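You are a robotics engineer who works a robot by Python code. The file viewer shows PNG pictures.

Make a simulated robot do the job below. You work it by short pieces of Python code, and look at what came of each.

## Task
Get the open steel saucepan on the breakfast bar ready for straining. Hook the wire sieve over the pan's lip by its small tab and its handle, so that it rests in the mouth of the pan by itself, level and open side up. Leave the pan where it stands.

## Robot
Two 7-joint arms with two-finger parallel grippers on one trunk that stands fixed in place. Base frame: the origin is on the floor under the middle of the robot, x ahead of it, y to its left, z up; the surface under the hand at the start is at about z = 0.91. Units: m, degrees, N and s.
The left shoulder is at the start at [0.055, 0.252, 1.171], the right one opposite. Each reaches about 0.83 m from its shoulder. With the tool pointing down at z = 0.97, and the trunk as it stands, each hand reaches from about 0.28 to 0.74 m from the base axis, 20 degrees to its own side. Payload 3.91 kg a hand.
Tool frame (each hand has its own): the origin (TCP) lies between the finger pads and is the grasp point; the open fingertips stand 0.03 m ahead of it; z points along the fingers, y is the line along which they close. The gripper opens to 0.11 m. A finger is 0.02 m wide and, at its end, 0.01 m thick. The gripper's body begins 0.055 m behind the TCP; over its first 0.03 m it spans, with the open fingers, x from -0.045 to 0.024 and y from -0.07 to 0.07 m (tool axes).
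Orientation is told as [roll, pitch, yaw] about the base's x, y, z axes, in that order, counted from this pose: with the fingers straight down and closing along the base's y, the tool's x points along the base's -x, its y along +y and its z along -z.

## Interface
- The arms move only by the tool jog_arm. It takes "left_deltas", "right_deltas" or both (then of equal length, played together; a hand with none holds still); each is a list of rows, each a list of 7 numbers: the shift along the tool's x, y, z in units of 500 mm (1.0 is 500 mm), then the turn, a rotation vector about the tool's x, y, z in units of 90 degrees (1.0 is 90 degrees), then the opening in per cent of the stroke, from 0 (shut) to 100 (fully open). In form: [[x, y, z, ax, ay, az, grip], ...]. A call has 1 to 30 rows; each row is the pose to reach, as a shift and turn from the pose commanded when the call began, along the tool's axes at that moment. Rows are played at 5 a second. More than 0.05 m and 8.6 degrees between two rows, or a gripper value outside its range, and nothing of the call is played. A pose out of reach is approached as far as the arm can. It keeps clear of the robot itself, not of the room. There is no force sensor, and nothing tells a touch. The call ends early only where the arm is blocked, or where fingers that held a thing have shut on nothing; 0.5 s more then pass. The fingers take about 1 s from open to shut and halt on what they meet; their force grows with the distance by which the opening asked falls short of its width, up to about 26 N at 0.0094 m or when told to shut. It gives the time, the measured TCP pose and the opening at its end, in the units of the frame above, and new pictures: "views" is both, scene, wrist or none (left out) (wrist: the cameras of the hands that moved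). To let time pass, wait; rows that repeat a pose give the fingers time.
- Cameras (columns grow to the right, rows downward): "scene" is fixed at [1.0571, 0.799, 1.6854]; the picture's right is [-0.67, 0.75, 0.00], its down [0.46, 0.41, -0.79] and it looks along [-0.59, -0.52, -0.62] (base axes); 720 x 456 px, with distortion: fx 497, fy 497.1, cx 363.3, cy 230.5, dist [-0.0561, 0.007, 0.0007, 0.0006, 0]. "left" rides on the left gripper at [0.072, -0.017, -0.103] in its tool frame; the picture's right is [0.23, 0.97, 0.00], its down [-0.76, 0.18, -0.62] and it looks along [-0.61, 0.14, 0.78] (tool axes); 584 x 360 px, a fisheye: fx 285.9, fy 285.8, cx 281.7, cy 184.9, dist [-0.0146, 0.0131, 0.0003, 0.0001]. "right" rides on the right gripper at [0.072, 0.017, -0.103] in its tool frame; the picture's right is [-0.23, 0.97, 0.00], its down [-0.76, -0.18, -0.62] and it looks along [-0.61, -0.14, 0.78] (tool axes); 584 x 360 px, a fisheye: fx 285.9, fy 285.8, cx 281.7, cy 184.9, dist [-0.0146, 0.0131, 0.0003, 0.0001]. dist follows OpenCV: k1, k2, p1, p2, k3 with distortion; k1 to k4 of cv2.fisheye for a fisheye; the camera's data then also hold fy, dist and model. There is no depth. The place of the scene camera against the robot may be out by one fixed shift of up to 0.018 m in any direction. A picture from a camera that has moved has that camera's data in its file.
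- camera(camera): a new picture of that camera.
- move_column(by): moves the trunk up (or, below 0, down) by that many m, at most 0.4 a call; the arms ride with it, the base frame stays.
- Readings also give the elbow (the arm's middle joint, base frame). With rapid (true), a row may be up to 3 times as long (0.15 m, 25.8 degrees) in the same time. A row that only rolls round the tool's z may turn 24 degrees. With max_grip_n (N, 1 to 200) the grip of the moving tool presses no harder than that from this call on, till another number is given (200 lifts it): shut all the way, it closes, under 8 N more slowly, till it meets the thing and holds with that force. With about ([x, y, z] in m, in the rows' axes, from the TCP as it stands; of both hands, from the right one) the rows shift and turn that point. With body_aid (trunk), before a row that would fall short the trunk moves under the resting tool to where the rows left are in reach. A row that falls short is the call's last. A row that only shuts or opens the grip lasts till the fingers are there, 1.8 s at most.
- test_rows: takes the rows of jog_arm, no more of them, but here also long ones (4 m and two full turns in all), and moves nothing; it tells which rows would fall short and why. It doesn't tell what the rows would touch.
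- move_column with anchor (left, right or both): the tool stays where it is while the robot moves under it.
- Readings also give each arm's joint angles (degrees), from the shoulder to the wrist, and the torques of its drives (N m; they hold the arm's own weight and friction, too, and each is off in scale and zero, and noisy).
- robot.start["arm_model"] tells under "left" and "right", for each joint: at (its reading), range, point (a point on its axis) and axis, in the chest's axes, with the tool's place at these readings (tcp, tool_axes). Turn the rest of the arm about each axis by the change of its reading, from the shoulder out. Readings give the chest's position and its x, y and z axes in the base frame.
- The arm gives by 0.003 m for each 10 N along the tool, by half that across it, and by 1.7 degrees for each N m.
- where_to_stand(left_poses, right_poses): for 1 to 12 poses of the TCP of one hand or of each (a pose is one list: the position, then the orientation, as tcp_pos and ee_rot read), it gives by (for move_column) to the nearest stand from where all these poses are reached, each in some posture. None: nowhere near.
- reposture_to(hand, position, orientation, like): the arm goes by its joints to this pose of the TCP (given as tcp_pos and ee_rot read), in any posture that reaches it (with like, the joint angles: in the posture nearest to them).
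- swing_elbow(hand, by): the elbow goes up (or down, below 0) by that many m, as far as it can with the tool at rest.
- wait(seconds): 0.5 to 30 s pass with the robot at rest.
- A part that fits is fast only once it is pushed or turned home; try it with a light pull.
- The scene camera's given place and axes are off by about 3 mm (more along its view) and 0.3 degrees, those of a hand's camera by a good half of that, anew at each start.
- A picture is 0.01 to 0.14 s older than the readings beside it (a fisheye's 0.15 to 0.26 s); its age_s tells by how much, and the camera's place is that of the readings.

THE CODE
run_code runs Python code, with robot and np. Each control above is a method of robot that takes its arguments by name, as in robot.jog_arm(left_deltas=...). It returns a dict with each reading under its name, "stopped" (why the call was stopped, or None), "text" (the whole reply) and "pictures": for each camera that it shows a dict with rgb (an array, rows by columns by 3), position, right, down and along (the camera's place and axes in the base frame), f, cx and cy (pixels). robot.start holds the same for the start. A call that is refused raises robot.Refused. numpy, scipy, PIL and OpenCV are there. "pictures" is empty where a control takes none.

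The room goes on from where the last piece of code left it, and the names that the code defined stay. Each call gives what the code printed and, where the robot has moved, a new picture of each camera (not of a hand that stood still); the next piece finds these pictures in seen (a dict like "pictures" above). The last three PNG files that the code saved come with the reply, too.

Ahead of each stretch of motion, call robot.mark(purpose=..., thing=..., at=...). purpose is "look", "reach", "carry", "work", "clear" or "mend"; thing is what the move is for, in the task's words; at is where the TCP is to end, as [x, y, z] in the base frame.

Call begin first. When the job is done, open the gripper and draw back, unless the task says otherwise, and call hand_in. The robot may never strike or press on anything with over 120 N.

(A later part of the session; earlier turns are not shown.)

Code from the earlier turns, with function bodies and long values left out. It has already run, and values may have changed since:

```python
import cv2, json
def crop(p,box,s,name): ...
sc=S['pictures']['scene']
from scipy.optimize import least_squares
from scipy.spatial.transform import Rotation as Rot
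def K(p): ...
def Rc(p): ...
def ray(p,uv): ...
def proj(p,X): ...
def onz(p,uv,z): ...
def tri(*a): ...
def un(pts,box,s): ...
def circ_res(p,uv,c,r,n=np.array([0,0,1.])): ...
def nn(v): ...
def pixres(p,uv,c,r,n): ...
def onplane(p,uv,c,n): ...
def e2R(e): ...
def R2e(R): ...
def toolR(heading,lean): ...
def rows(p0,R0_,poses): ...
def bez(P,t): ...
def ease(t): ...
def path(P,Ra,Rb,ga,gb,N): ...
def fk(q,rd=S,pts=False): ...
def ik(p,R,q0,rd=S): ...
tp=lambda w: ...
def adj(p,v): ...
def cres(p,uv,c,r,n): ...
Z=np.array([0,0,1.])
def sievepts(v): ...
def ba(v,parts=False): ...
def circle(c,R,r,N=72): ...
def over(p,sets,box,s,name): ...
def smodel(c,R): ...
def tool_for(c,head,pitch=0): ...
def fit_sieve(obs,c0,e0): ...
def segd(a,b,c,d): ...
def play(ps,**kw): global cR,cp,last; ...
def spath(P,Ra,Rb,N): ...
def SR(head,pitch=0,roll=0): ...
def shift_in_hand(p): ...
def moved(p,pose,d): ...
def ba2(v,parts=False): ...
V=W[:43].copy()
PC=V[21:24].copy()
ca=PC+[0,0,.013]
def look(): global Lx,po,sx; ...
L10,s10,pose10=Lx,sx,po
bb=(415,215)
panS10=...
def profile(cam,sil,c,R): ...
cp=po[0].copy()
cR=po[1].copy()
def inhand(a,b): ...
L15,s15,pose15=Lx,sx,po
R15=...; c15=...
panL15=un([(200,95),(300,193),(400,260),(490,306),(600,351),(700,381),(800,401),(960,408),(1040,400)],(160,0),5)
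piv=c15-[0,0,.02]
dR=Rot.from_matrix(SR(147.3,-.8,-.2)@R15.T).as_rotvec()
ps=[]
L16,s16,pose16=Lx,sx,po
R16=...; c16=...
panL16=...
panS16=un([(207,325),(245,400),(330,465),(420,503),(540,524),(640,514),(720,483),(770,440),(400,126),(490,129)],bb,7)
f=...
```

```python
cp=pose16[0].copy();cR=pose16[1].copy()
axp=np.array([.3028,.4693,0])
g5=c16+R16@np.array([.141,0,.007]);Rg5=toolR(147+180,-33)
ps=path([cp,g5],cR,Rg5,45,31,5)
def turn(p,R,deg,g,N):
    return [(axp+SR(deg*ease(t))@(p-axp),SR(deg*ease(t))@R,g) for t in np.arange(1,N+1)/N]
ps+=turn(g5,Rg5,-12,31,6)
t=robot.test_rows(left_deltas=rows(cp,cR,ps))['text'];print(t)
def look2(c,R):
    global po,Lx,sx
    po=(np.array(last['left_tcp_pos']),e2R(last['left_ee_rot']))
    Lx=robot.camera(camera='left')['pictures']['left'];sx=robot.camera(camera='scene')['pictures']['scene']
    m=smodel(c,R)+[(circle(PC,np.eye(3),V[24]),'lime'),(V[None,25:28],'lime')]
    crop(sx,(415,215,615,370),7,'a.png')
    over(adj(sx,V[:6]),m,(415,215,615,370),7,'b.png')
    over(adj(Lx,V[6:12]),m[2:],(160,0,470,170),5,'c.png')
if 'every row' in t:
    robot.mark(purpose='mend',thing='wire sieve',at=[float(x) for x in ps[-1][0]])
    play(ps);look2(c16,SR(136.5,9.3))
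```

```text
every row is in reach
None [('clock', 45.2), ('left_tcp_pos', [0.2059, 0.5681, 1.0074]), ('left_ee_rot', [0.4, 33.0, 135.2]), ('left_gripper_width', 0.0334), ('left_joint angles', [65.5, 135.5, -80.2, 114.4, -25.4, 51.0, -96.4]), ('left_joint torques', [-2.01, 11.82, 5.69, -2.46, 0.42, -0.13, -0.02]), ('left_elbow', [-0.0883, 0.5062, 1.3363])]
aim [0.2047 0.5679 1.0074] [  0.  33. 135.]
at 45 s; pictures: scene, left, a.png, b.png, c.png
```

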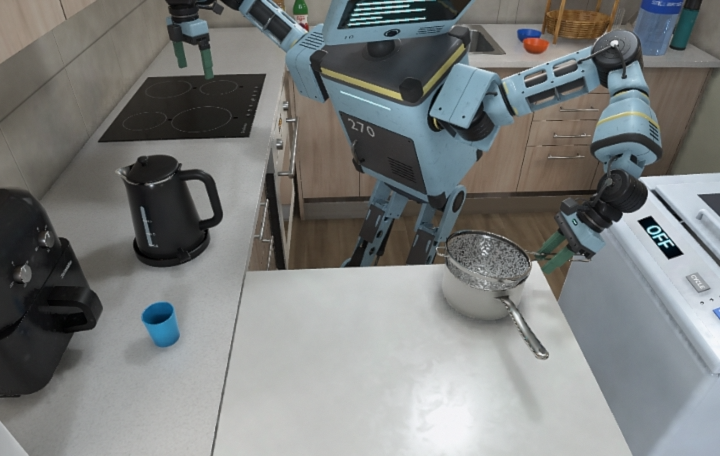

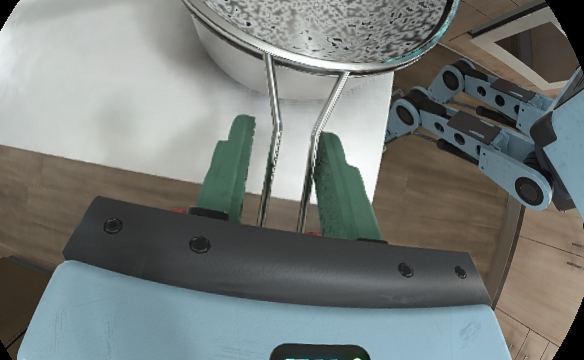

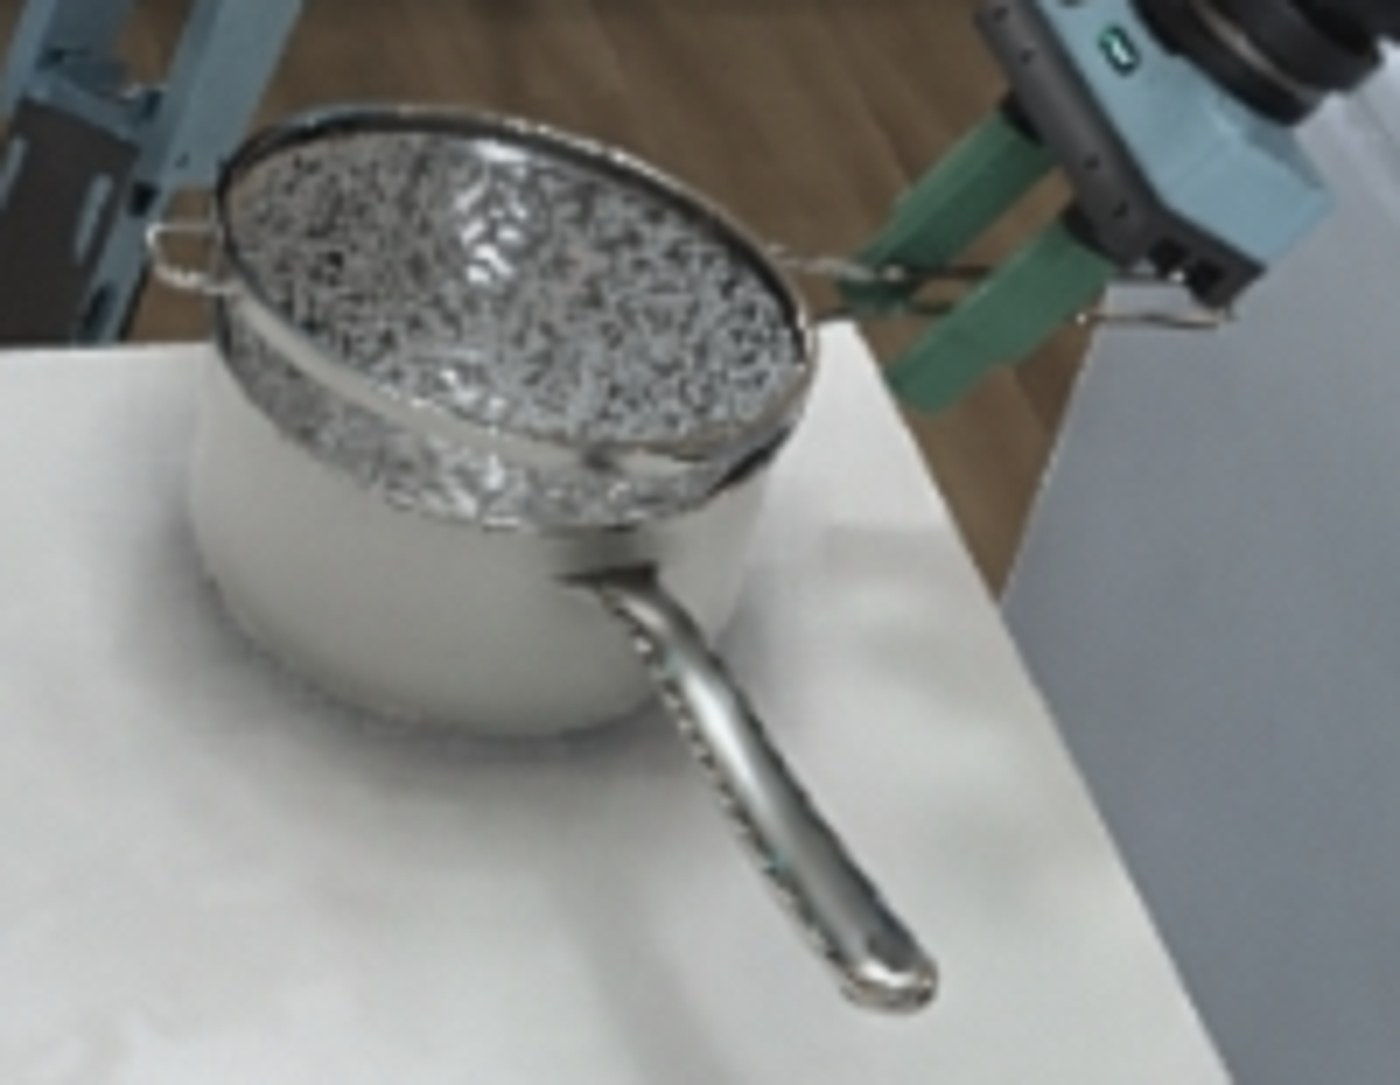

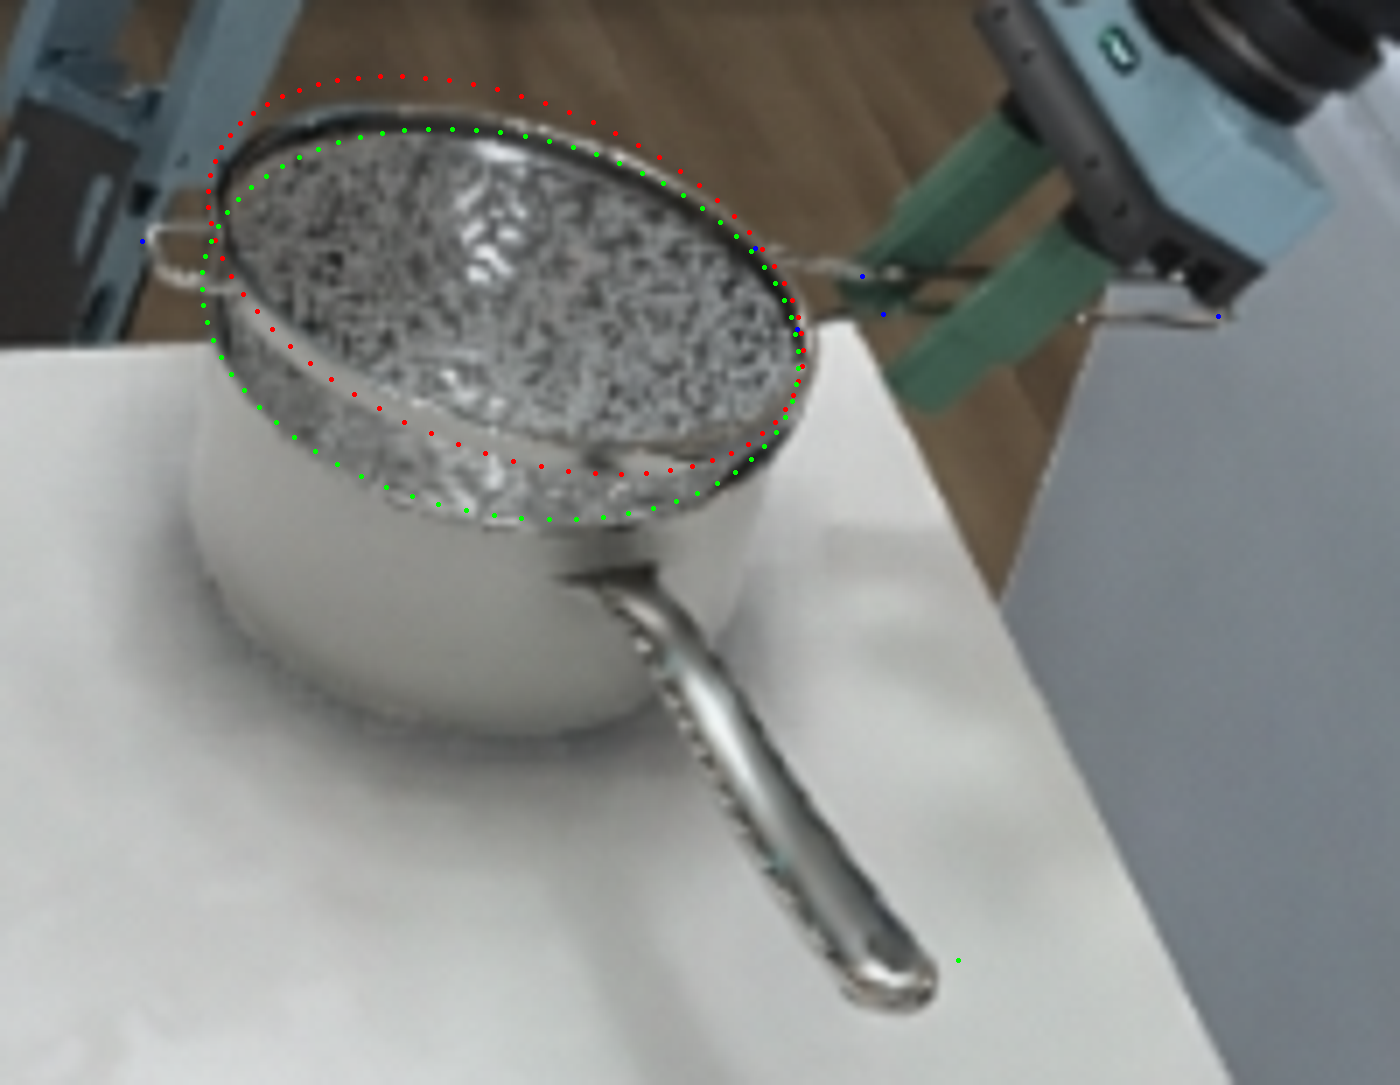

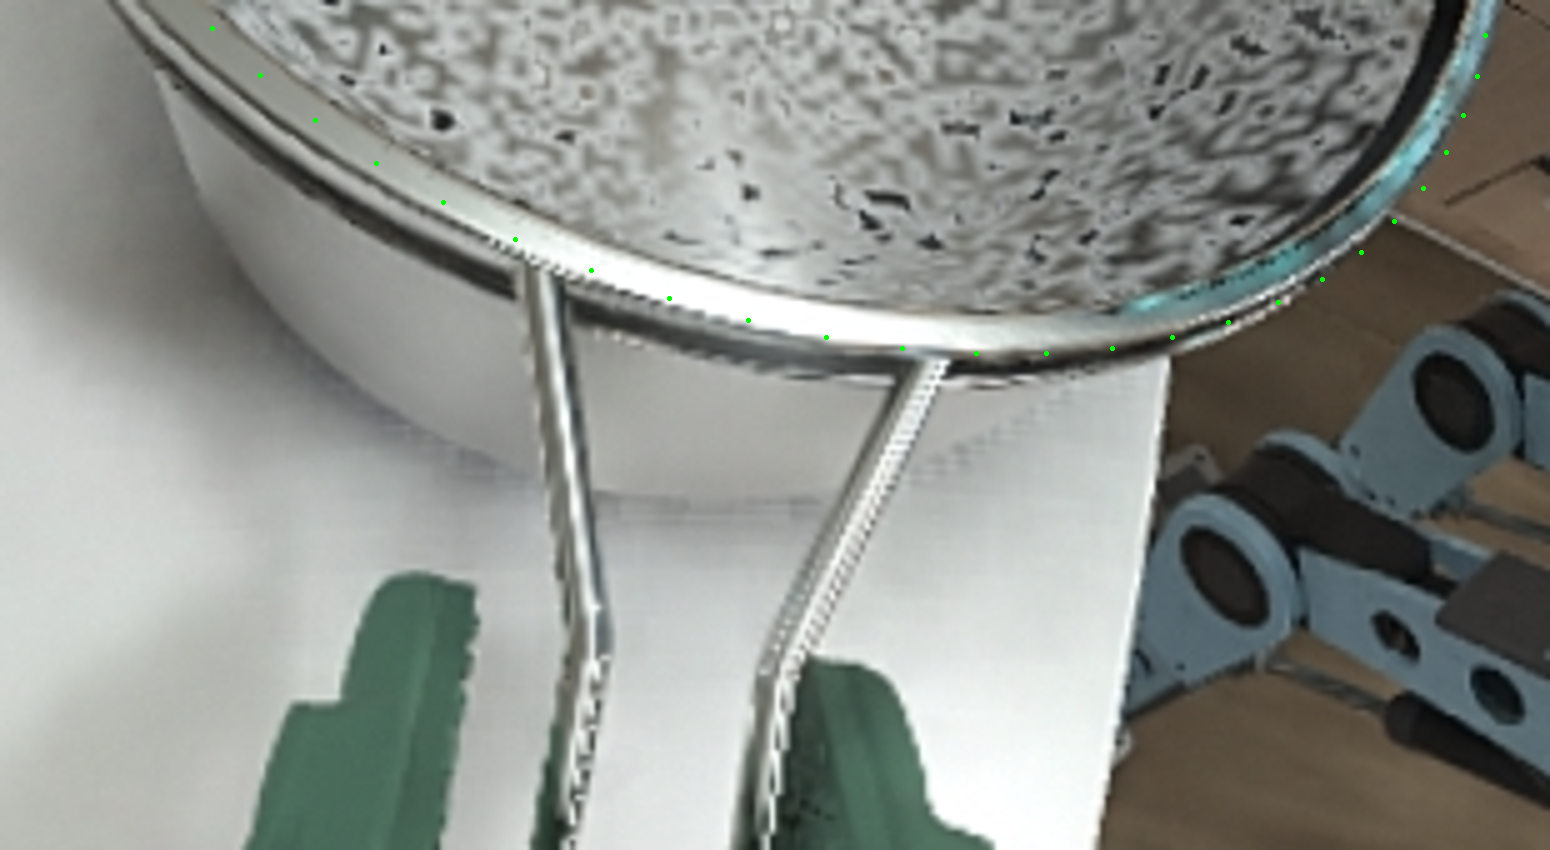

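```python
L17,s17,pose17=Lx,sx,po
c17,R17=fit_sieve([(adj(s17,V[:6]),'rim',un([(212,205),(235,152),(290,117),(380,102),(460,110),(550,128),(650,166),(740,225),(797,290),(817,350),(790,405),(730,437),(640,449),(540,440),(440,413),(350,372),(280,325),(230,265)],bb,7),1),
 (adj(s17,V[:6]),[0,1,5],un([(770,253),(812,322),(157,255)],bb,7),.7),
 (adj(L17,V[6:12]),'rim',un([(133,3),(230,90),(350,173),(500,250),(650,305),(800,340),(1000,357),(1150,342),(1300,283),(1430,170),(1497,20)],(160,0),5),1.5),
 (adj(L17,V[6:12]),[0,1,2,3],un([(928,361),(538,266),(775,668),(594,630)],(160,0),5),1.5)],ca,[-6,9,137])
panL17=un([(110,8),(180,92),(300,185),(400,247),(500,297),(650,350),(800,380),(980,391),(1100,377),(1200,345),(1290,300)],(160,0),5)
panS17=un([(213,310),(235,375),(320,460),(420,508),(540,529),(640,525),(720,497),(785,440),(808,375)],bb,7)
f=least_squares(lambda v:np.r_[cres(adj(L17,V[6:12]),panL17,v,V[24],Z)/1.5,cres(adj(s17,V[:6]),panS17,v,V[24],Z)],PC,x_scale=.01);print(f.x,np.round(f.fun,1))
print('offset in sieve axes',SR(137).T@(c17-f.x));PC17=f.x
h0=onz(adj(sc,V[:6]),un((950,950),bb,7),1.003)[0];h1=onz(adj(sc,V[:6]),un((890,970),bb,7),1.003)[0]
print(h0,h1,[np.degrees(np.arctan2(*(h-c_)[[1,0]])) for h,c_ in ((h0,PC),(h1,PC17))])
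```

```text
sieve [0.3037 0.4741 1.0237] [ -6.0218   8.8522 137.2914] [ 1.4  1.2  1.1  0.8  0.2  0.3  0.3 -0.2 -0.8 -1.2 -1.7 -1.3 -0.9 -0.5
 -0.   0.4  0.9  1.  -0.3  0.6  1.   1.   0.3 -0.1  1.1  0.9  0.8  0.6
  0.4  0.1  0.   0.3  0.  -0.  -0.8  0.2 -0.4  0.5  0.4  0.1 -0.1 -0.5
  0.9]
[0.3019 0.4747 1.0009] [ 0.9  0.7 -0.2 -0.1  0.2  0.3  0.2  0.3  0.2 -0.3 -0.2  0.7  0.6  0.2
 -0.  -0.6 -0.6 -1.1 -1.5 -1.1]
offset in sieve axes [-0.0016 -0.0008  0.0228]
[0.4359 0.6769 1.003 ] [0.4514 0.6684 1.003 ] [np.float64(57.27989233943797), np.float64(52.33742686599384)]
at 45 s; pictures: none, as the robot has not moved
```

```python
cp=pose17[0].copy();cR=pose17[1].copy()
g6=c17+R17@np.array([.139,0,.002]);Rg6=R17@toolR(180,-31)
ps=path([cp,g6],cR,Rg6,36,38,4)
robot.mark(purpose='mend',thing='wire sieve handle',at=[float(x) for x in g6])
play(ps)
play([(cp,cR,0)]*3,views='wrist')
L18=last['pictures']['left']
pose18=(np.array(last['left_tcp_pos']),e2R(last['left_ee_rot']))
cT=pose18[1].T@(c17-pose18[0]);RT=pose18[1].T@R17
PC=np.array([.3022,.4748,1.003]);V[25:28]=np.r_[h1[:2],1.003]
look()
```

```text
None [('clock', 46.3), ('left_tcp_pos', [0.2029, 0.5664, 1.0041]), ('left_ee_rot', [-7.9, 39.6, 133.0]), ('left_gripper_width', 0.0401), ('left_joint angles', [74.9, 137.6, -87.9, 116.6, -22.8, 46.4, -102.8]), ('left_joint torques', [-3.56, 9.5, 5.72, -1.62, 0.48, -0.05, -0.01]), ('left_elbow', [-0.1232, 0.4994, 1.3136])]
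aim [0.2024 0.5673 1.0043] [ -7.7363  39.643  133.2678]
None [('clock', 47.3), ('left_tcp_pos', [0.2029, 0.5663, 1.0039]), ('left_ee_rot', [-7.9, 39.6, 133.0]), ('left_gripper_width', 0.0256), ('left_joint angles', [74.9, 137.6, -87.9, 116.6, -22.8, 46.4, -102.8]), ('left_joint torques', [-3.43, 10.14, 6.04, -1.68, 0.5, 0.04, 0.05]), ('left_elbow', [-0.1232, 0.4994, 1.3136])]
aim [0.2024 0.5673 1.0043] [ -7.7363  39.643  133.2678]
[0.3037 0.4741 1.0237] [ -6.0218   8.8522 137.2914] (0.36343294382095337, array([4, 1]))
at 47 s; pictures: scene, left, a.png, b.png, c.png
```

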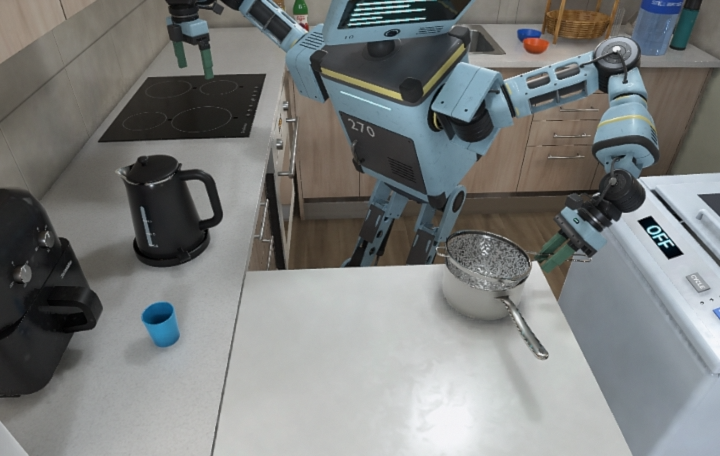

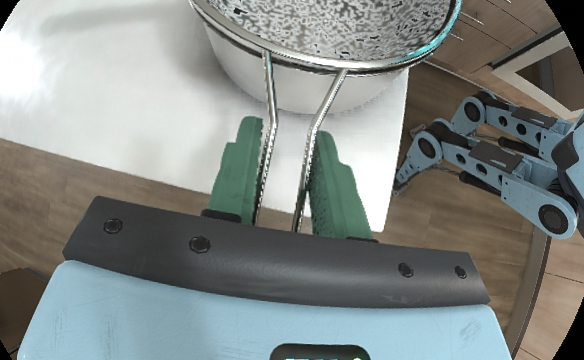

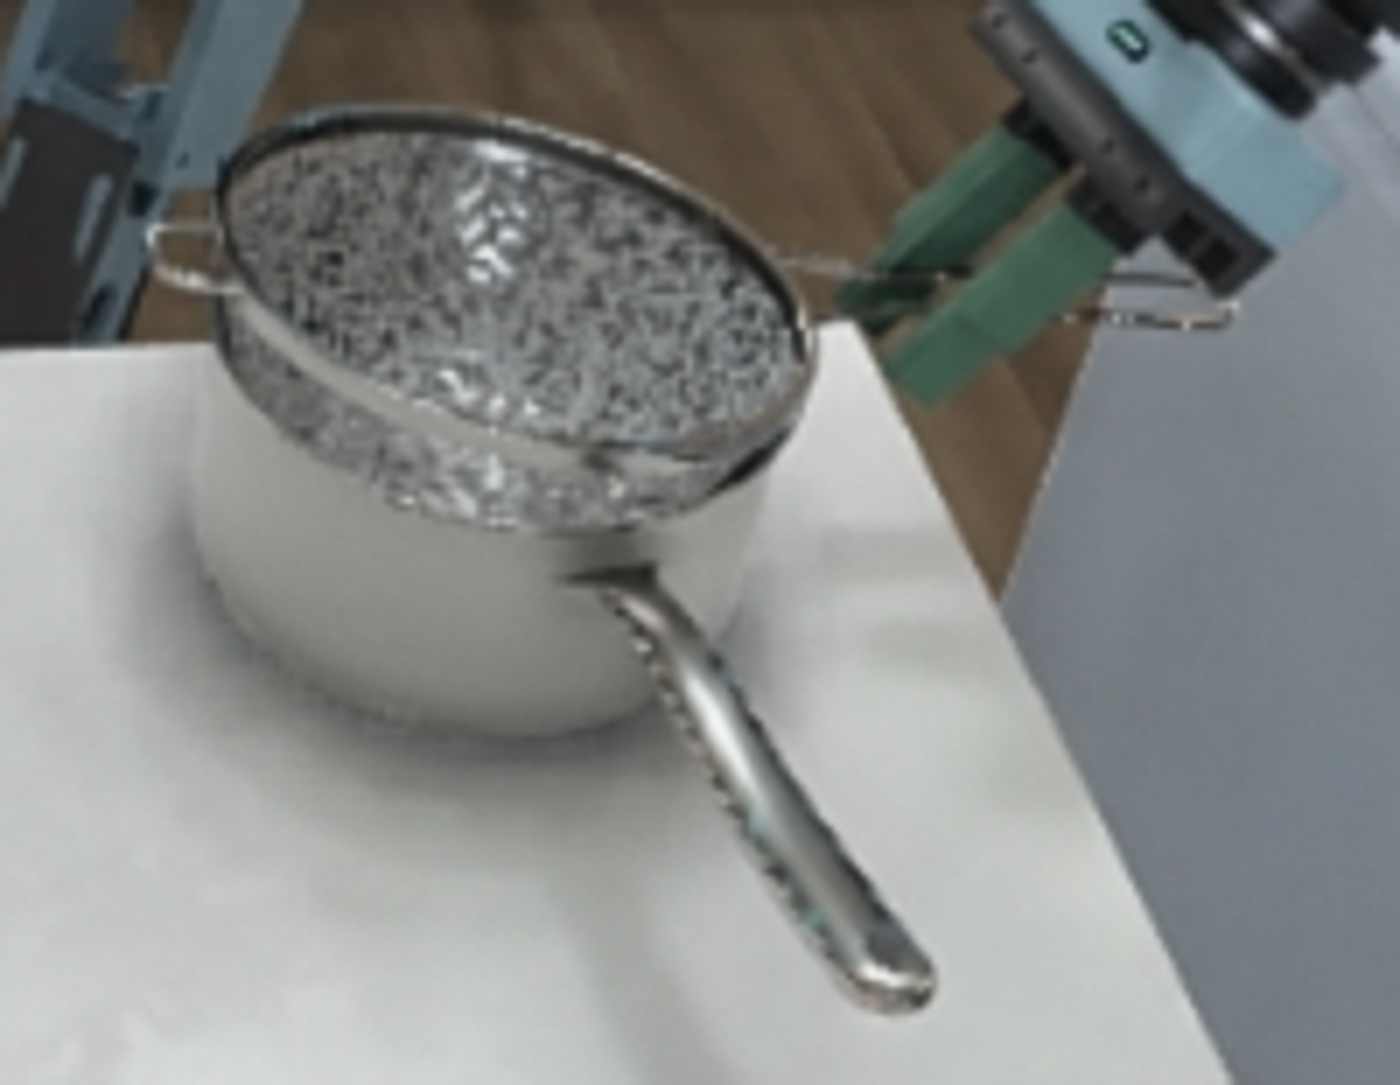

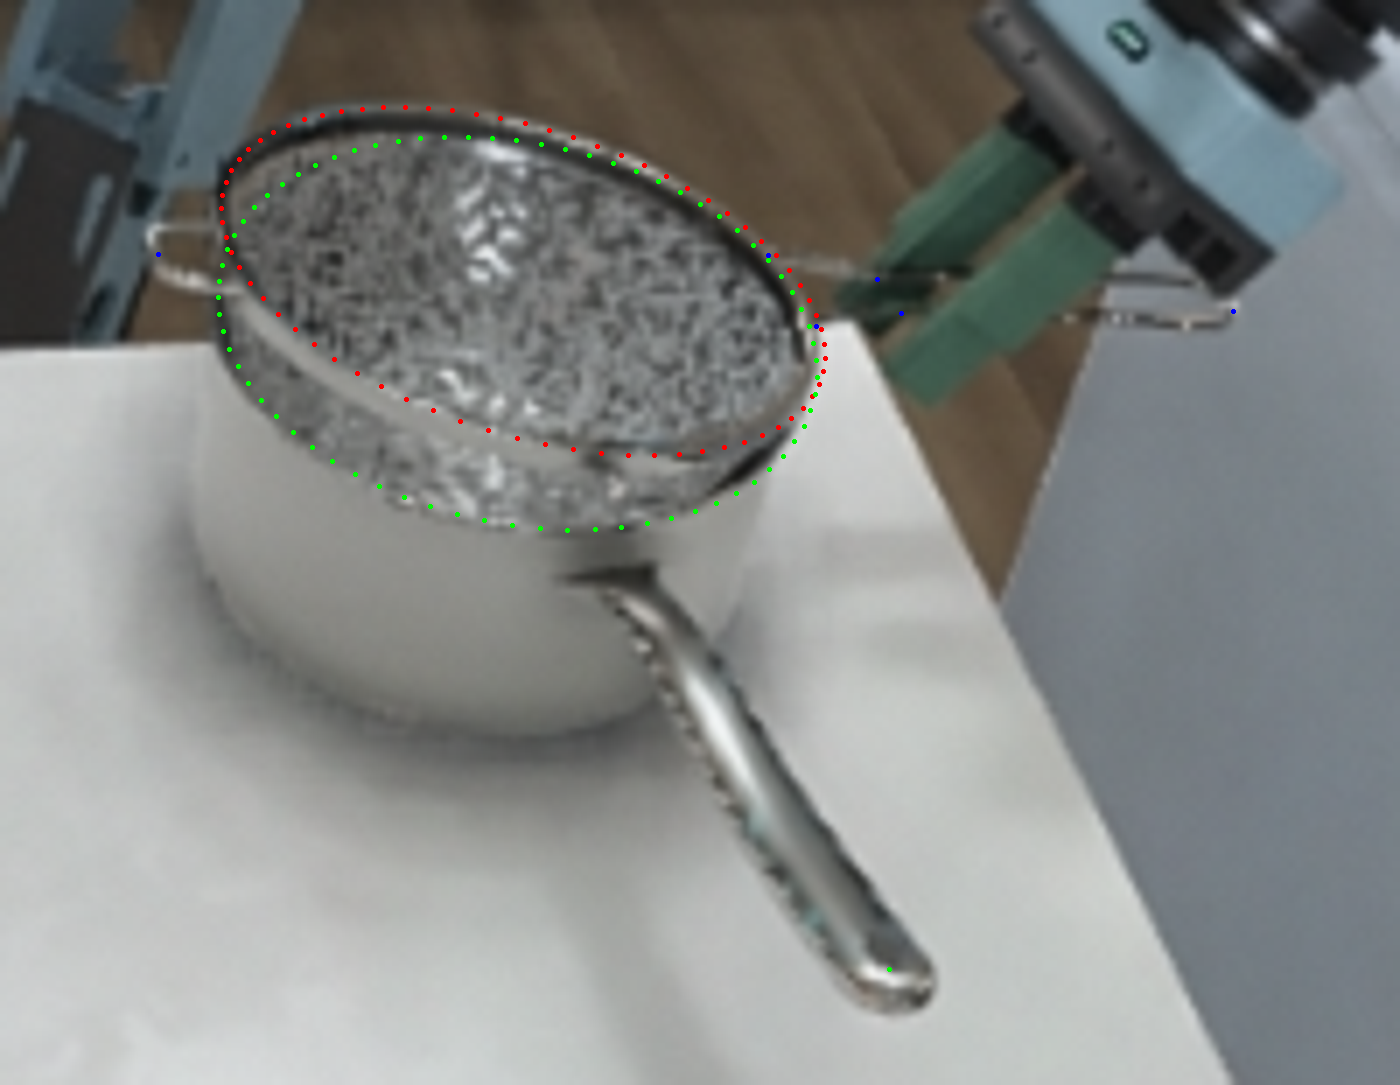

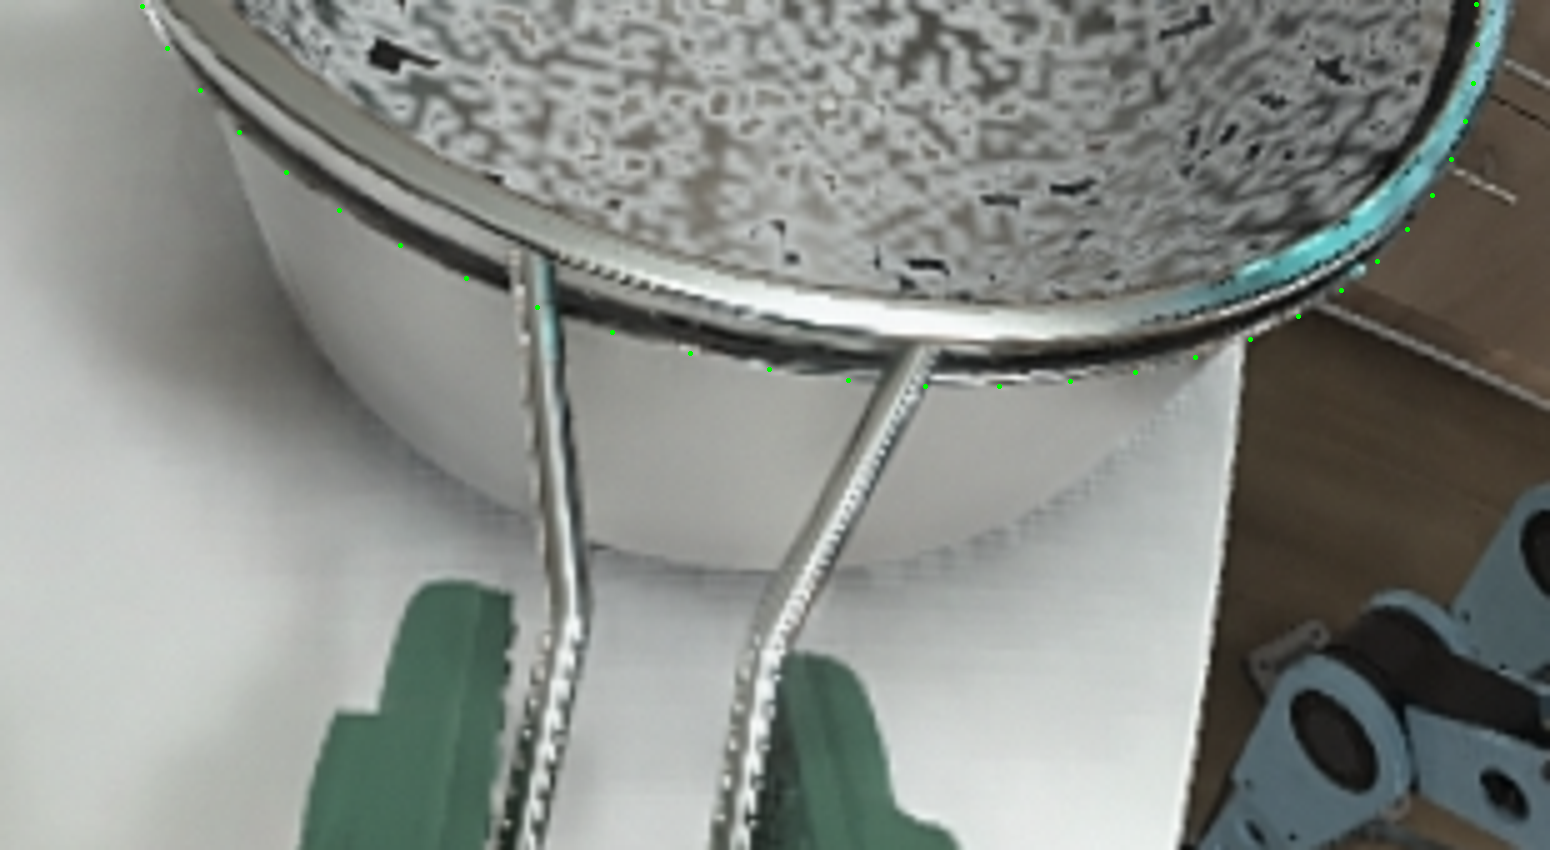

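```python
L18=Lx
def inhand(a,b):
    g=lambda p:cv2.cvtColor(p['rgb'],cv2.COLOR_RGB2GRAY)
    P=un([(395,55),(790,255),(925,265),(1072,188),(1272,100),(1332,68)],(160,0),5).astype(np.float32).reshape(-1,1,2)
    Q_,st,_=cv2.calcOpticalFlowPyrLK(g(a),g(b),P,None,winSize=(15,15),maxLevel=1)
    return np.round((Q_-P).reshape(-1,2).astype(float),1)
cp=pose18[0].copy();cR=pose18[1].copy()
ax=np.array([.3019,.4747])
ps=[];N=14
for t in np.arange(1,N+1)/N:
    a=ease(min(1,t/.45));b=ease(np.clip((t-.2)/.65,0,1));e_=ease(np.clip((t-.65)/.35,0,1))
    c_=np.r_[c17[:2]+(ax-c17[:2])*a,c17[2]+.016*ease(min(1,t/.3))-.012*e_]
    R=SR(137.29-13*b,8.85*(1-a),-6.02*(1-a))@RT.T
    ps.append((c_-R@cT,R,0))
t=robot.test_rows(left_deltas=rows(cp,cR,ps))['text'];print(t)
if 'every row' in t:
    robot.mark(purpose='mend',thing='wire sieve',at=[float(x) for x in ps[-1][0]])
    play(ps);look();print(inhand(L18,Lx).T)
```

```text
every row is in reach
None [('clock', 50.6), ('left_tcp_pos', [0.2226, 0.5883, 1.0286]), ('left_ee_rot', [0.0, 30.9, 124.1]), ('left_gripper_width', 0.0256), ('left_joint angles', [62.5, 131.3, -72.4, 106.1, -28.0, 61.7, -100.4]), ('left_joint torques', [0.2, 13.37, 6.25, -2.67, 0.64, 0.06, -0.03]), ('left_elbow', [-0.0638, 0.5217, 1.3323])]
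aim [0.2238 0.5884 1.0292] [ -0.1192  30.9853 124.0448]
[0.3007 0.4746 1.0269] [  0.1019  -0.0857 124.2839] (0.4077923595905304, array([-14,  21]))
[[  0.1 -14.5   0.1   0.    0.    0.1]
 [  0.1   5.6   0.    0.    0.    0.1]]
at 51 s; pictures: scene, left, a.png, b.png, c.png
```

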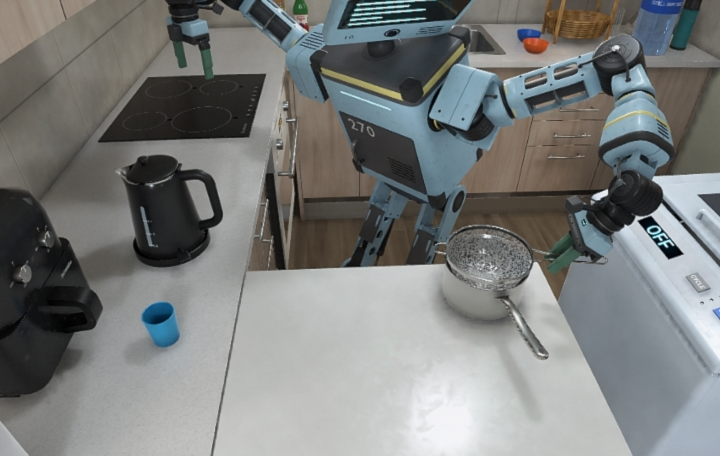

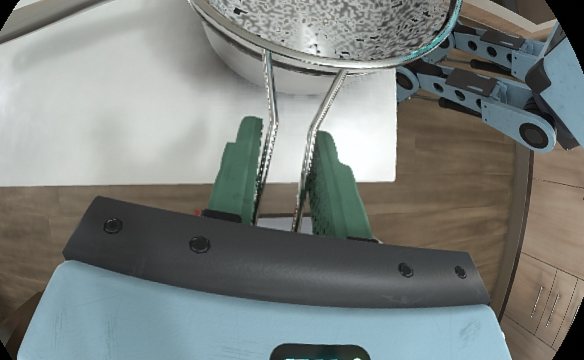

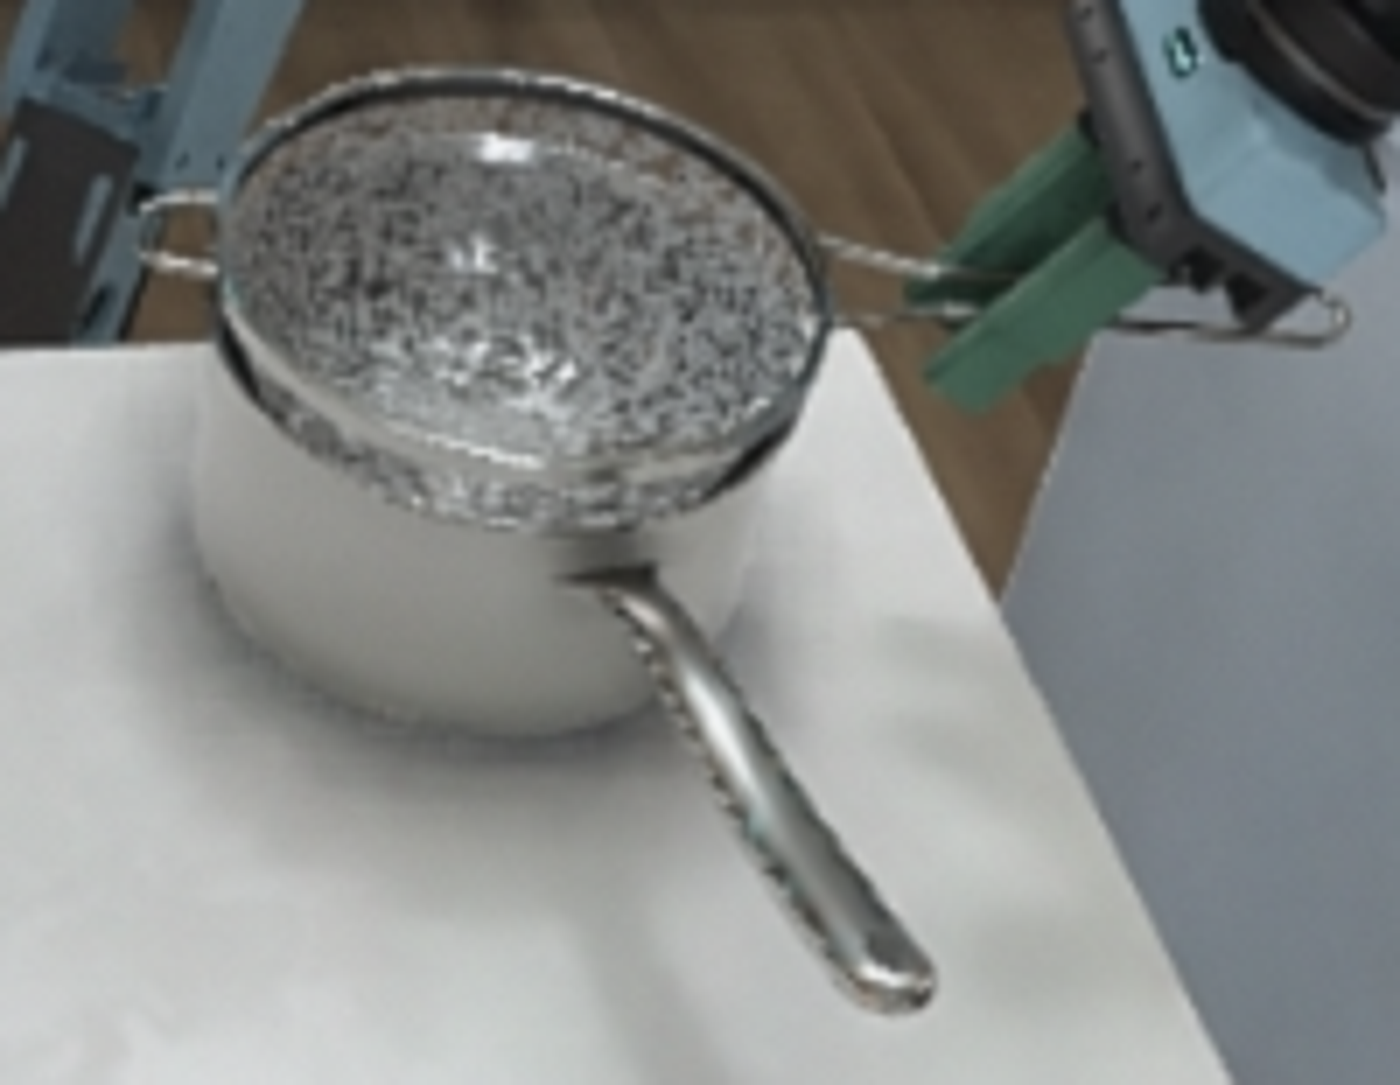

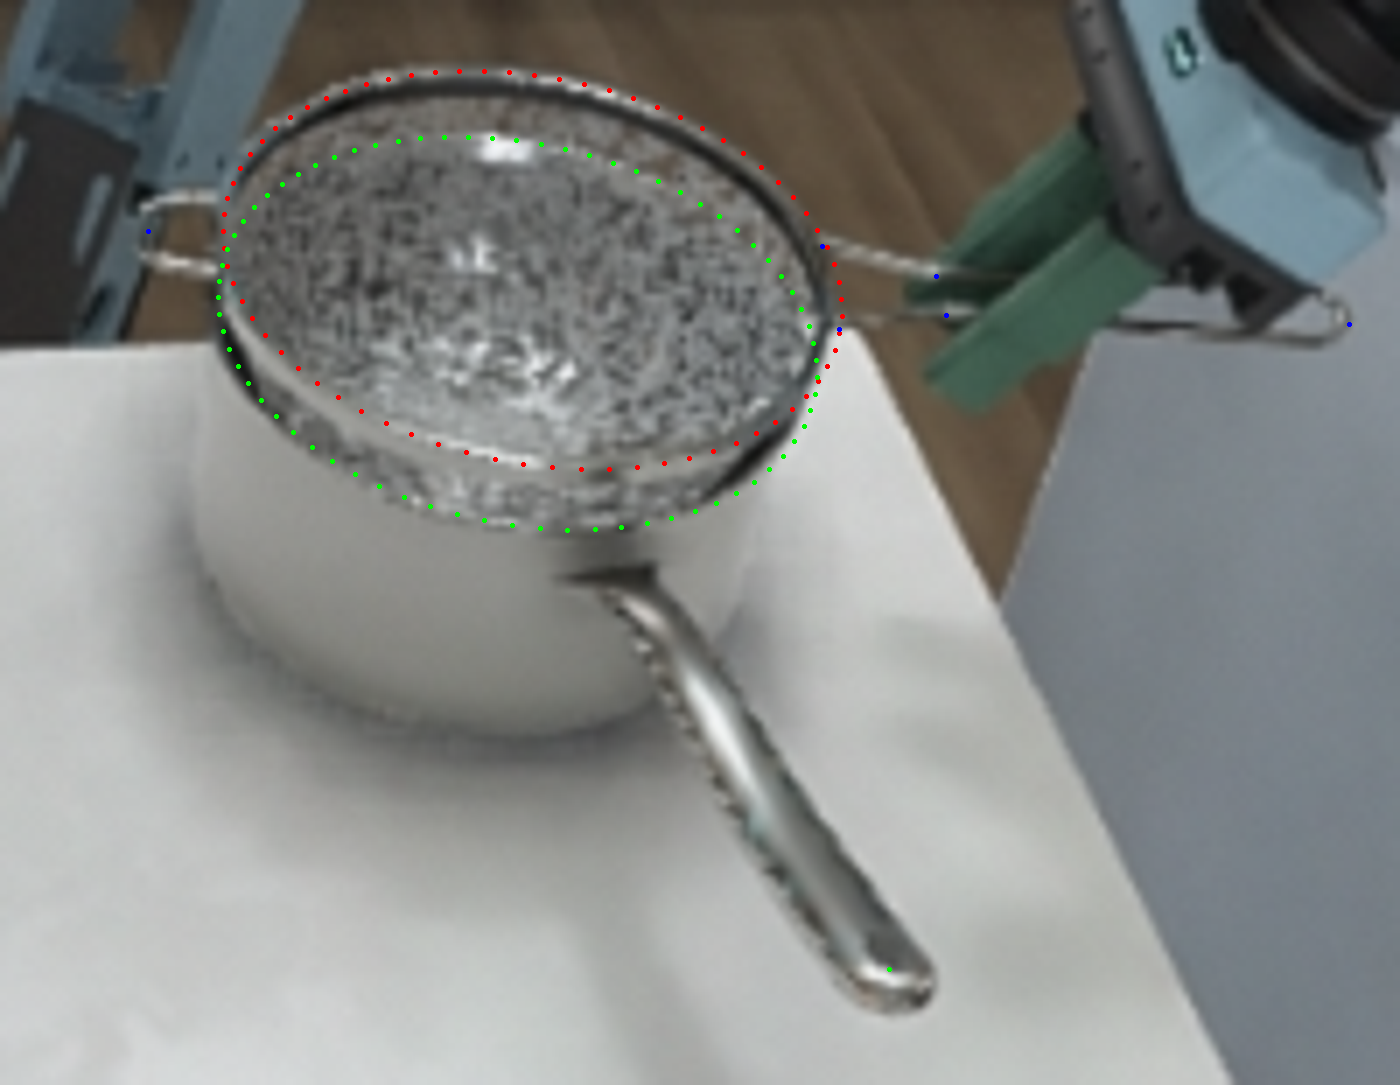

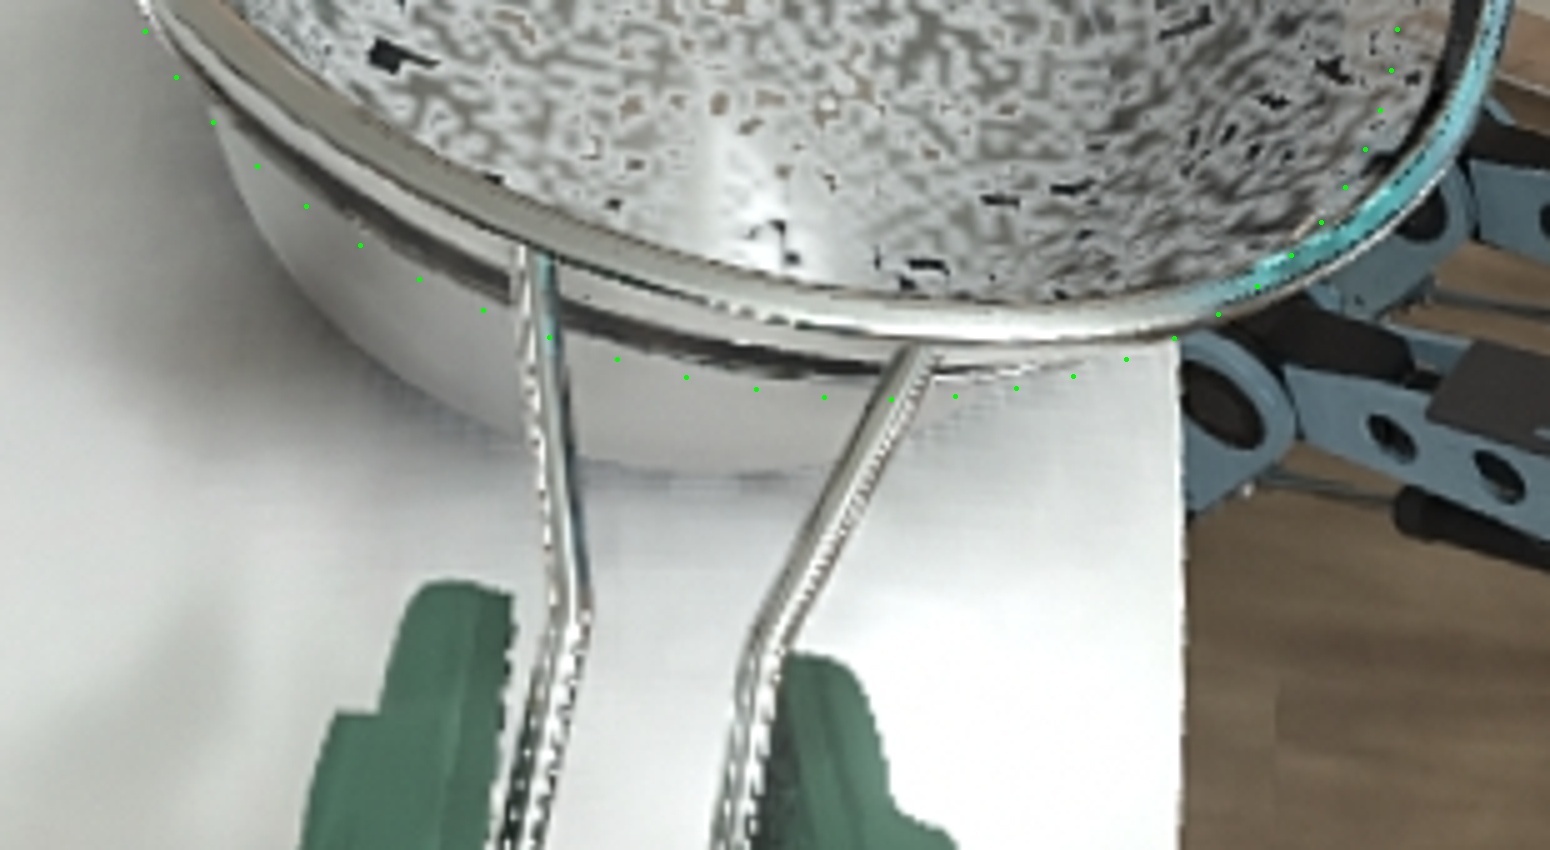

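```python
L19,s19,pose19=Lx,sx,po
rimL19=un([(163,3),(250,88),(360,165),(500,237),(650,290),(800,325),(1000,346),(1150,337),(1300,293),(1430,190),(1513,20)],(160,0),5)
ptL19=un([(920,348),(534,250),(769,643),(574,610)],(160,0),5)
c19,R19=fit_sieve([(adj(s19,V[:6]),'rim',un([(215,230),(240,158),(305,100),(380,72),(460,65),(560,79),(660,113),(750,172),(815,245),(837,315),(805,397),(735,445),(650,466),(550,467),(450,447),(360,411),(290,362),(235,295)],bb,7),1),
 (adj(s19,V[:6]),[0,1,2,3,4,5],un([(818,240),(836,323),(930,271),(943,311),(1342,318),(143,230)],bb,7),.7),
 (adj(L19,V[6:12]),'rim',rimL19,1.5),(adj(L19,V[6:12]),[0,1,2,3],ptL19,1.5)],ca,[0,0,124])
panL19=un([(138,3),(210,100),(300,181),(400,249),(500,301),(620,342),(720,366),(820,380),(960,380),(1050,367),(1100,353),(1300,235)],(160,0),5)
panS19=un([(214,310),(240,385),(320,460),(420,508),(540,531),(640,526),(720,497),(785,440),(807,385),(400,131),(500,133),(600,155),(690,193)],bb,7)
def fit_pan(L,uv,uS=panS19):
    f=least_squares(lambda v:np.r_[cres(adj(L,V[6:12]),uv,v,V[24],Z)/1.5,cres(adj(sc,V[:6]),uS,v,V[24],Z)],PC,x_scale=.01);print('pan',f.x,np.round(f.fun,1));return f.x
PC19=fit_pan(L19,panL19)
print('offset in sieve axes',SR(124).T@(c19-PC19))
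```

```text
sieve [0.3029 0.4731 1.0286] [  0.0651  -0.0546 124.694 ] [ 0.1 -0.2  0.3  0.7  0.5 -0.2 -0.6 -1.2 -0.7  0.3  0.9  0.9  0.6  0.3
 -0.  -0.1 -0.3 -0.3 -0.6  0.4 -0.6  0.4 -0.1  0.2 -0.7  0.1 -0.   0.1
 -0.4 -0.  -0.5 -0.1  0.1  0.2  0.  -0.1  0.2  0.6  0.8 -0.1 -0.3  0.4
 -0.  -0.1  0.9 -0.5  1.  -0.   0.3]
pan [0.3034 0.4734 1.0037] [ 0.3  0.  -0.2 -0.1  0.2  0.   0.1  0.1  0.1  0.1 -0.  -0.1 -0.1  0.6
  0.6  0.6  0.5  0.5  0.  -0.5 -0.5  1.1  0.6  0.5  0.8]
offset in sieve axes [0.0001 0.0006 0.0249]
at 51 s; pictures: none, as the robot has not moved
```

```python
PC=PC19.copy()
cp=pose19[0].copy();cR=pose19[1].copy()
cT=cR.T@(c19-cp);RT=cR.T@R19
ps=path([cp,cp+[.0004,.0003,-.0075]],cR,cR,0,0,4)
robot.mark(purpose='carry',thing='wire sieve',at=[float(x) for x in ps[-1][0]])
play(ps);look();print(inhand(L19,Lx).T)
```

```text
None [('clock', 51.6), ('left_tcp_pos', [0.2235, 0.5893, 1.0224]), ('left_ee_rot', [0.0, 31.7, 124.3]), ('left_gripper_width', 0.0256), ('left_joint angles', [63.0, 130.5, -73.4, 105.8, -27.7, 61.2, -100.9]), ('left_joint torques', [-0.64, 12.78, 5.34, -2.4, 0.0, 0.06, -0.1]), ('left_elbow', [-0.064, 0.5238, 1.3267])]
aim [0.223  0.5886 1.0211] [  0.   30.9 124.1]
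[0.3042 0.4744 1.0243] [  0.0734   0.7453 124.8941] (0.41681042313575745, array([-15,  24]))
[[-0.1 -0.  -0.1 -0.2  0.1  0. ]
 [-0.1 -0.1 -0.   0.   0.  -0.1]]
at 52 s; pictures: scene, left, a.png, b.png, c.png
```

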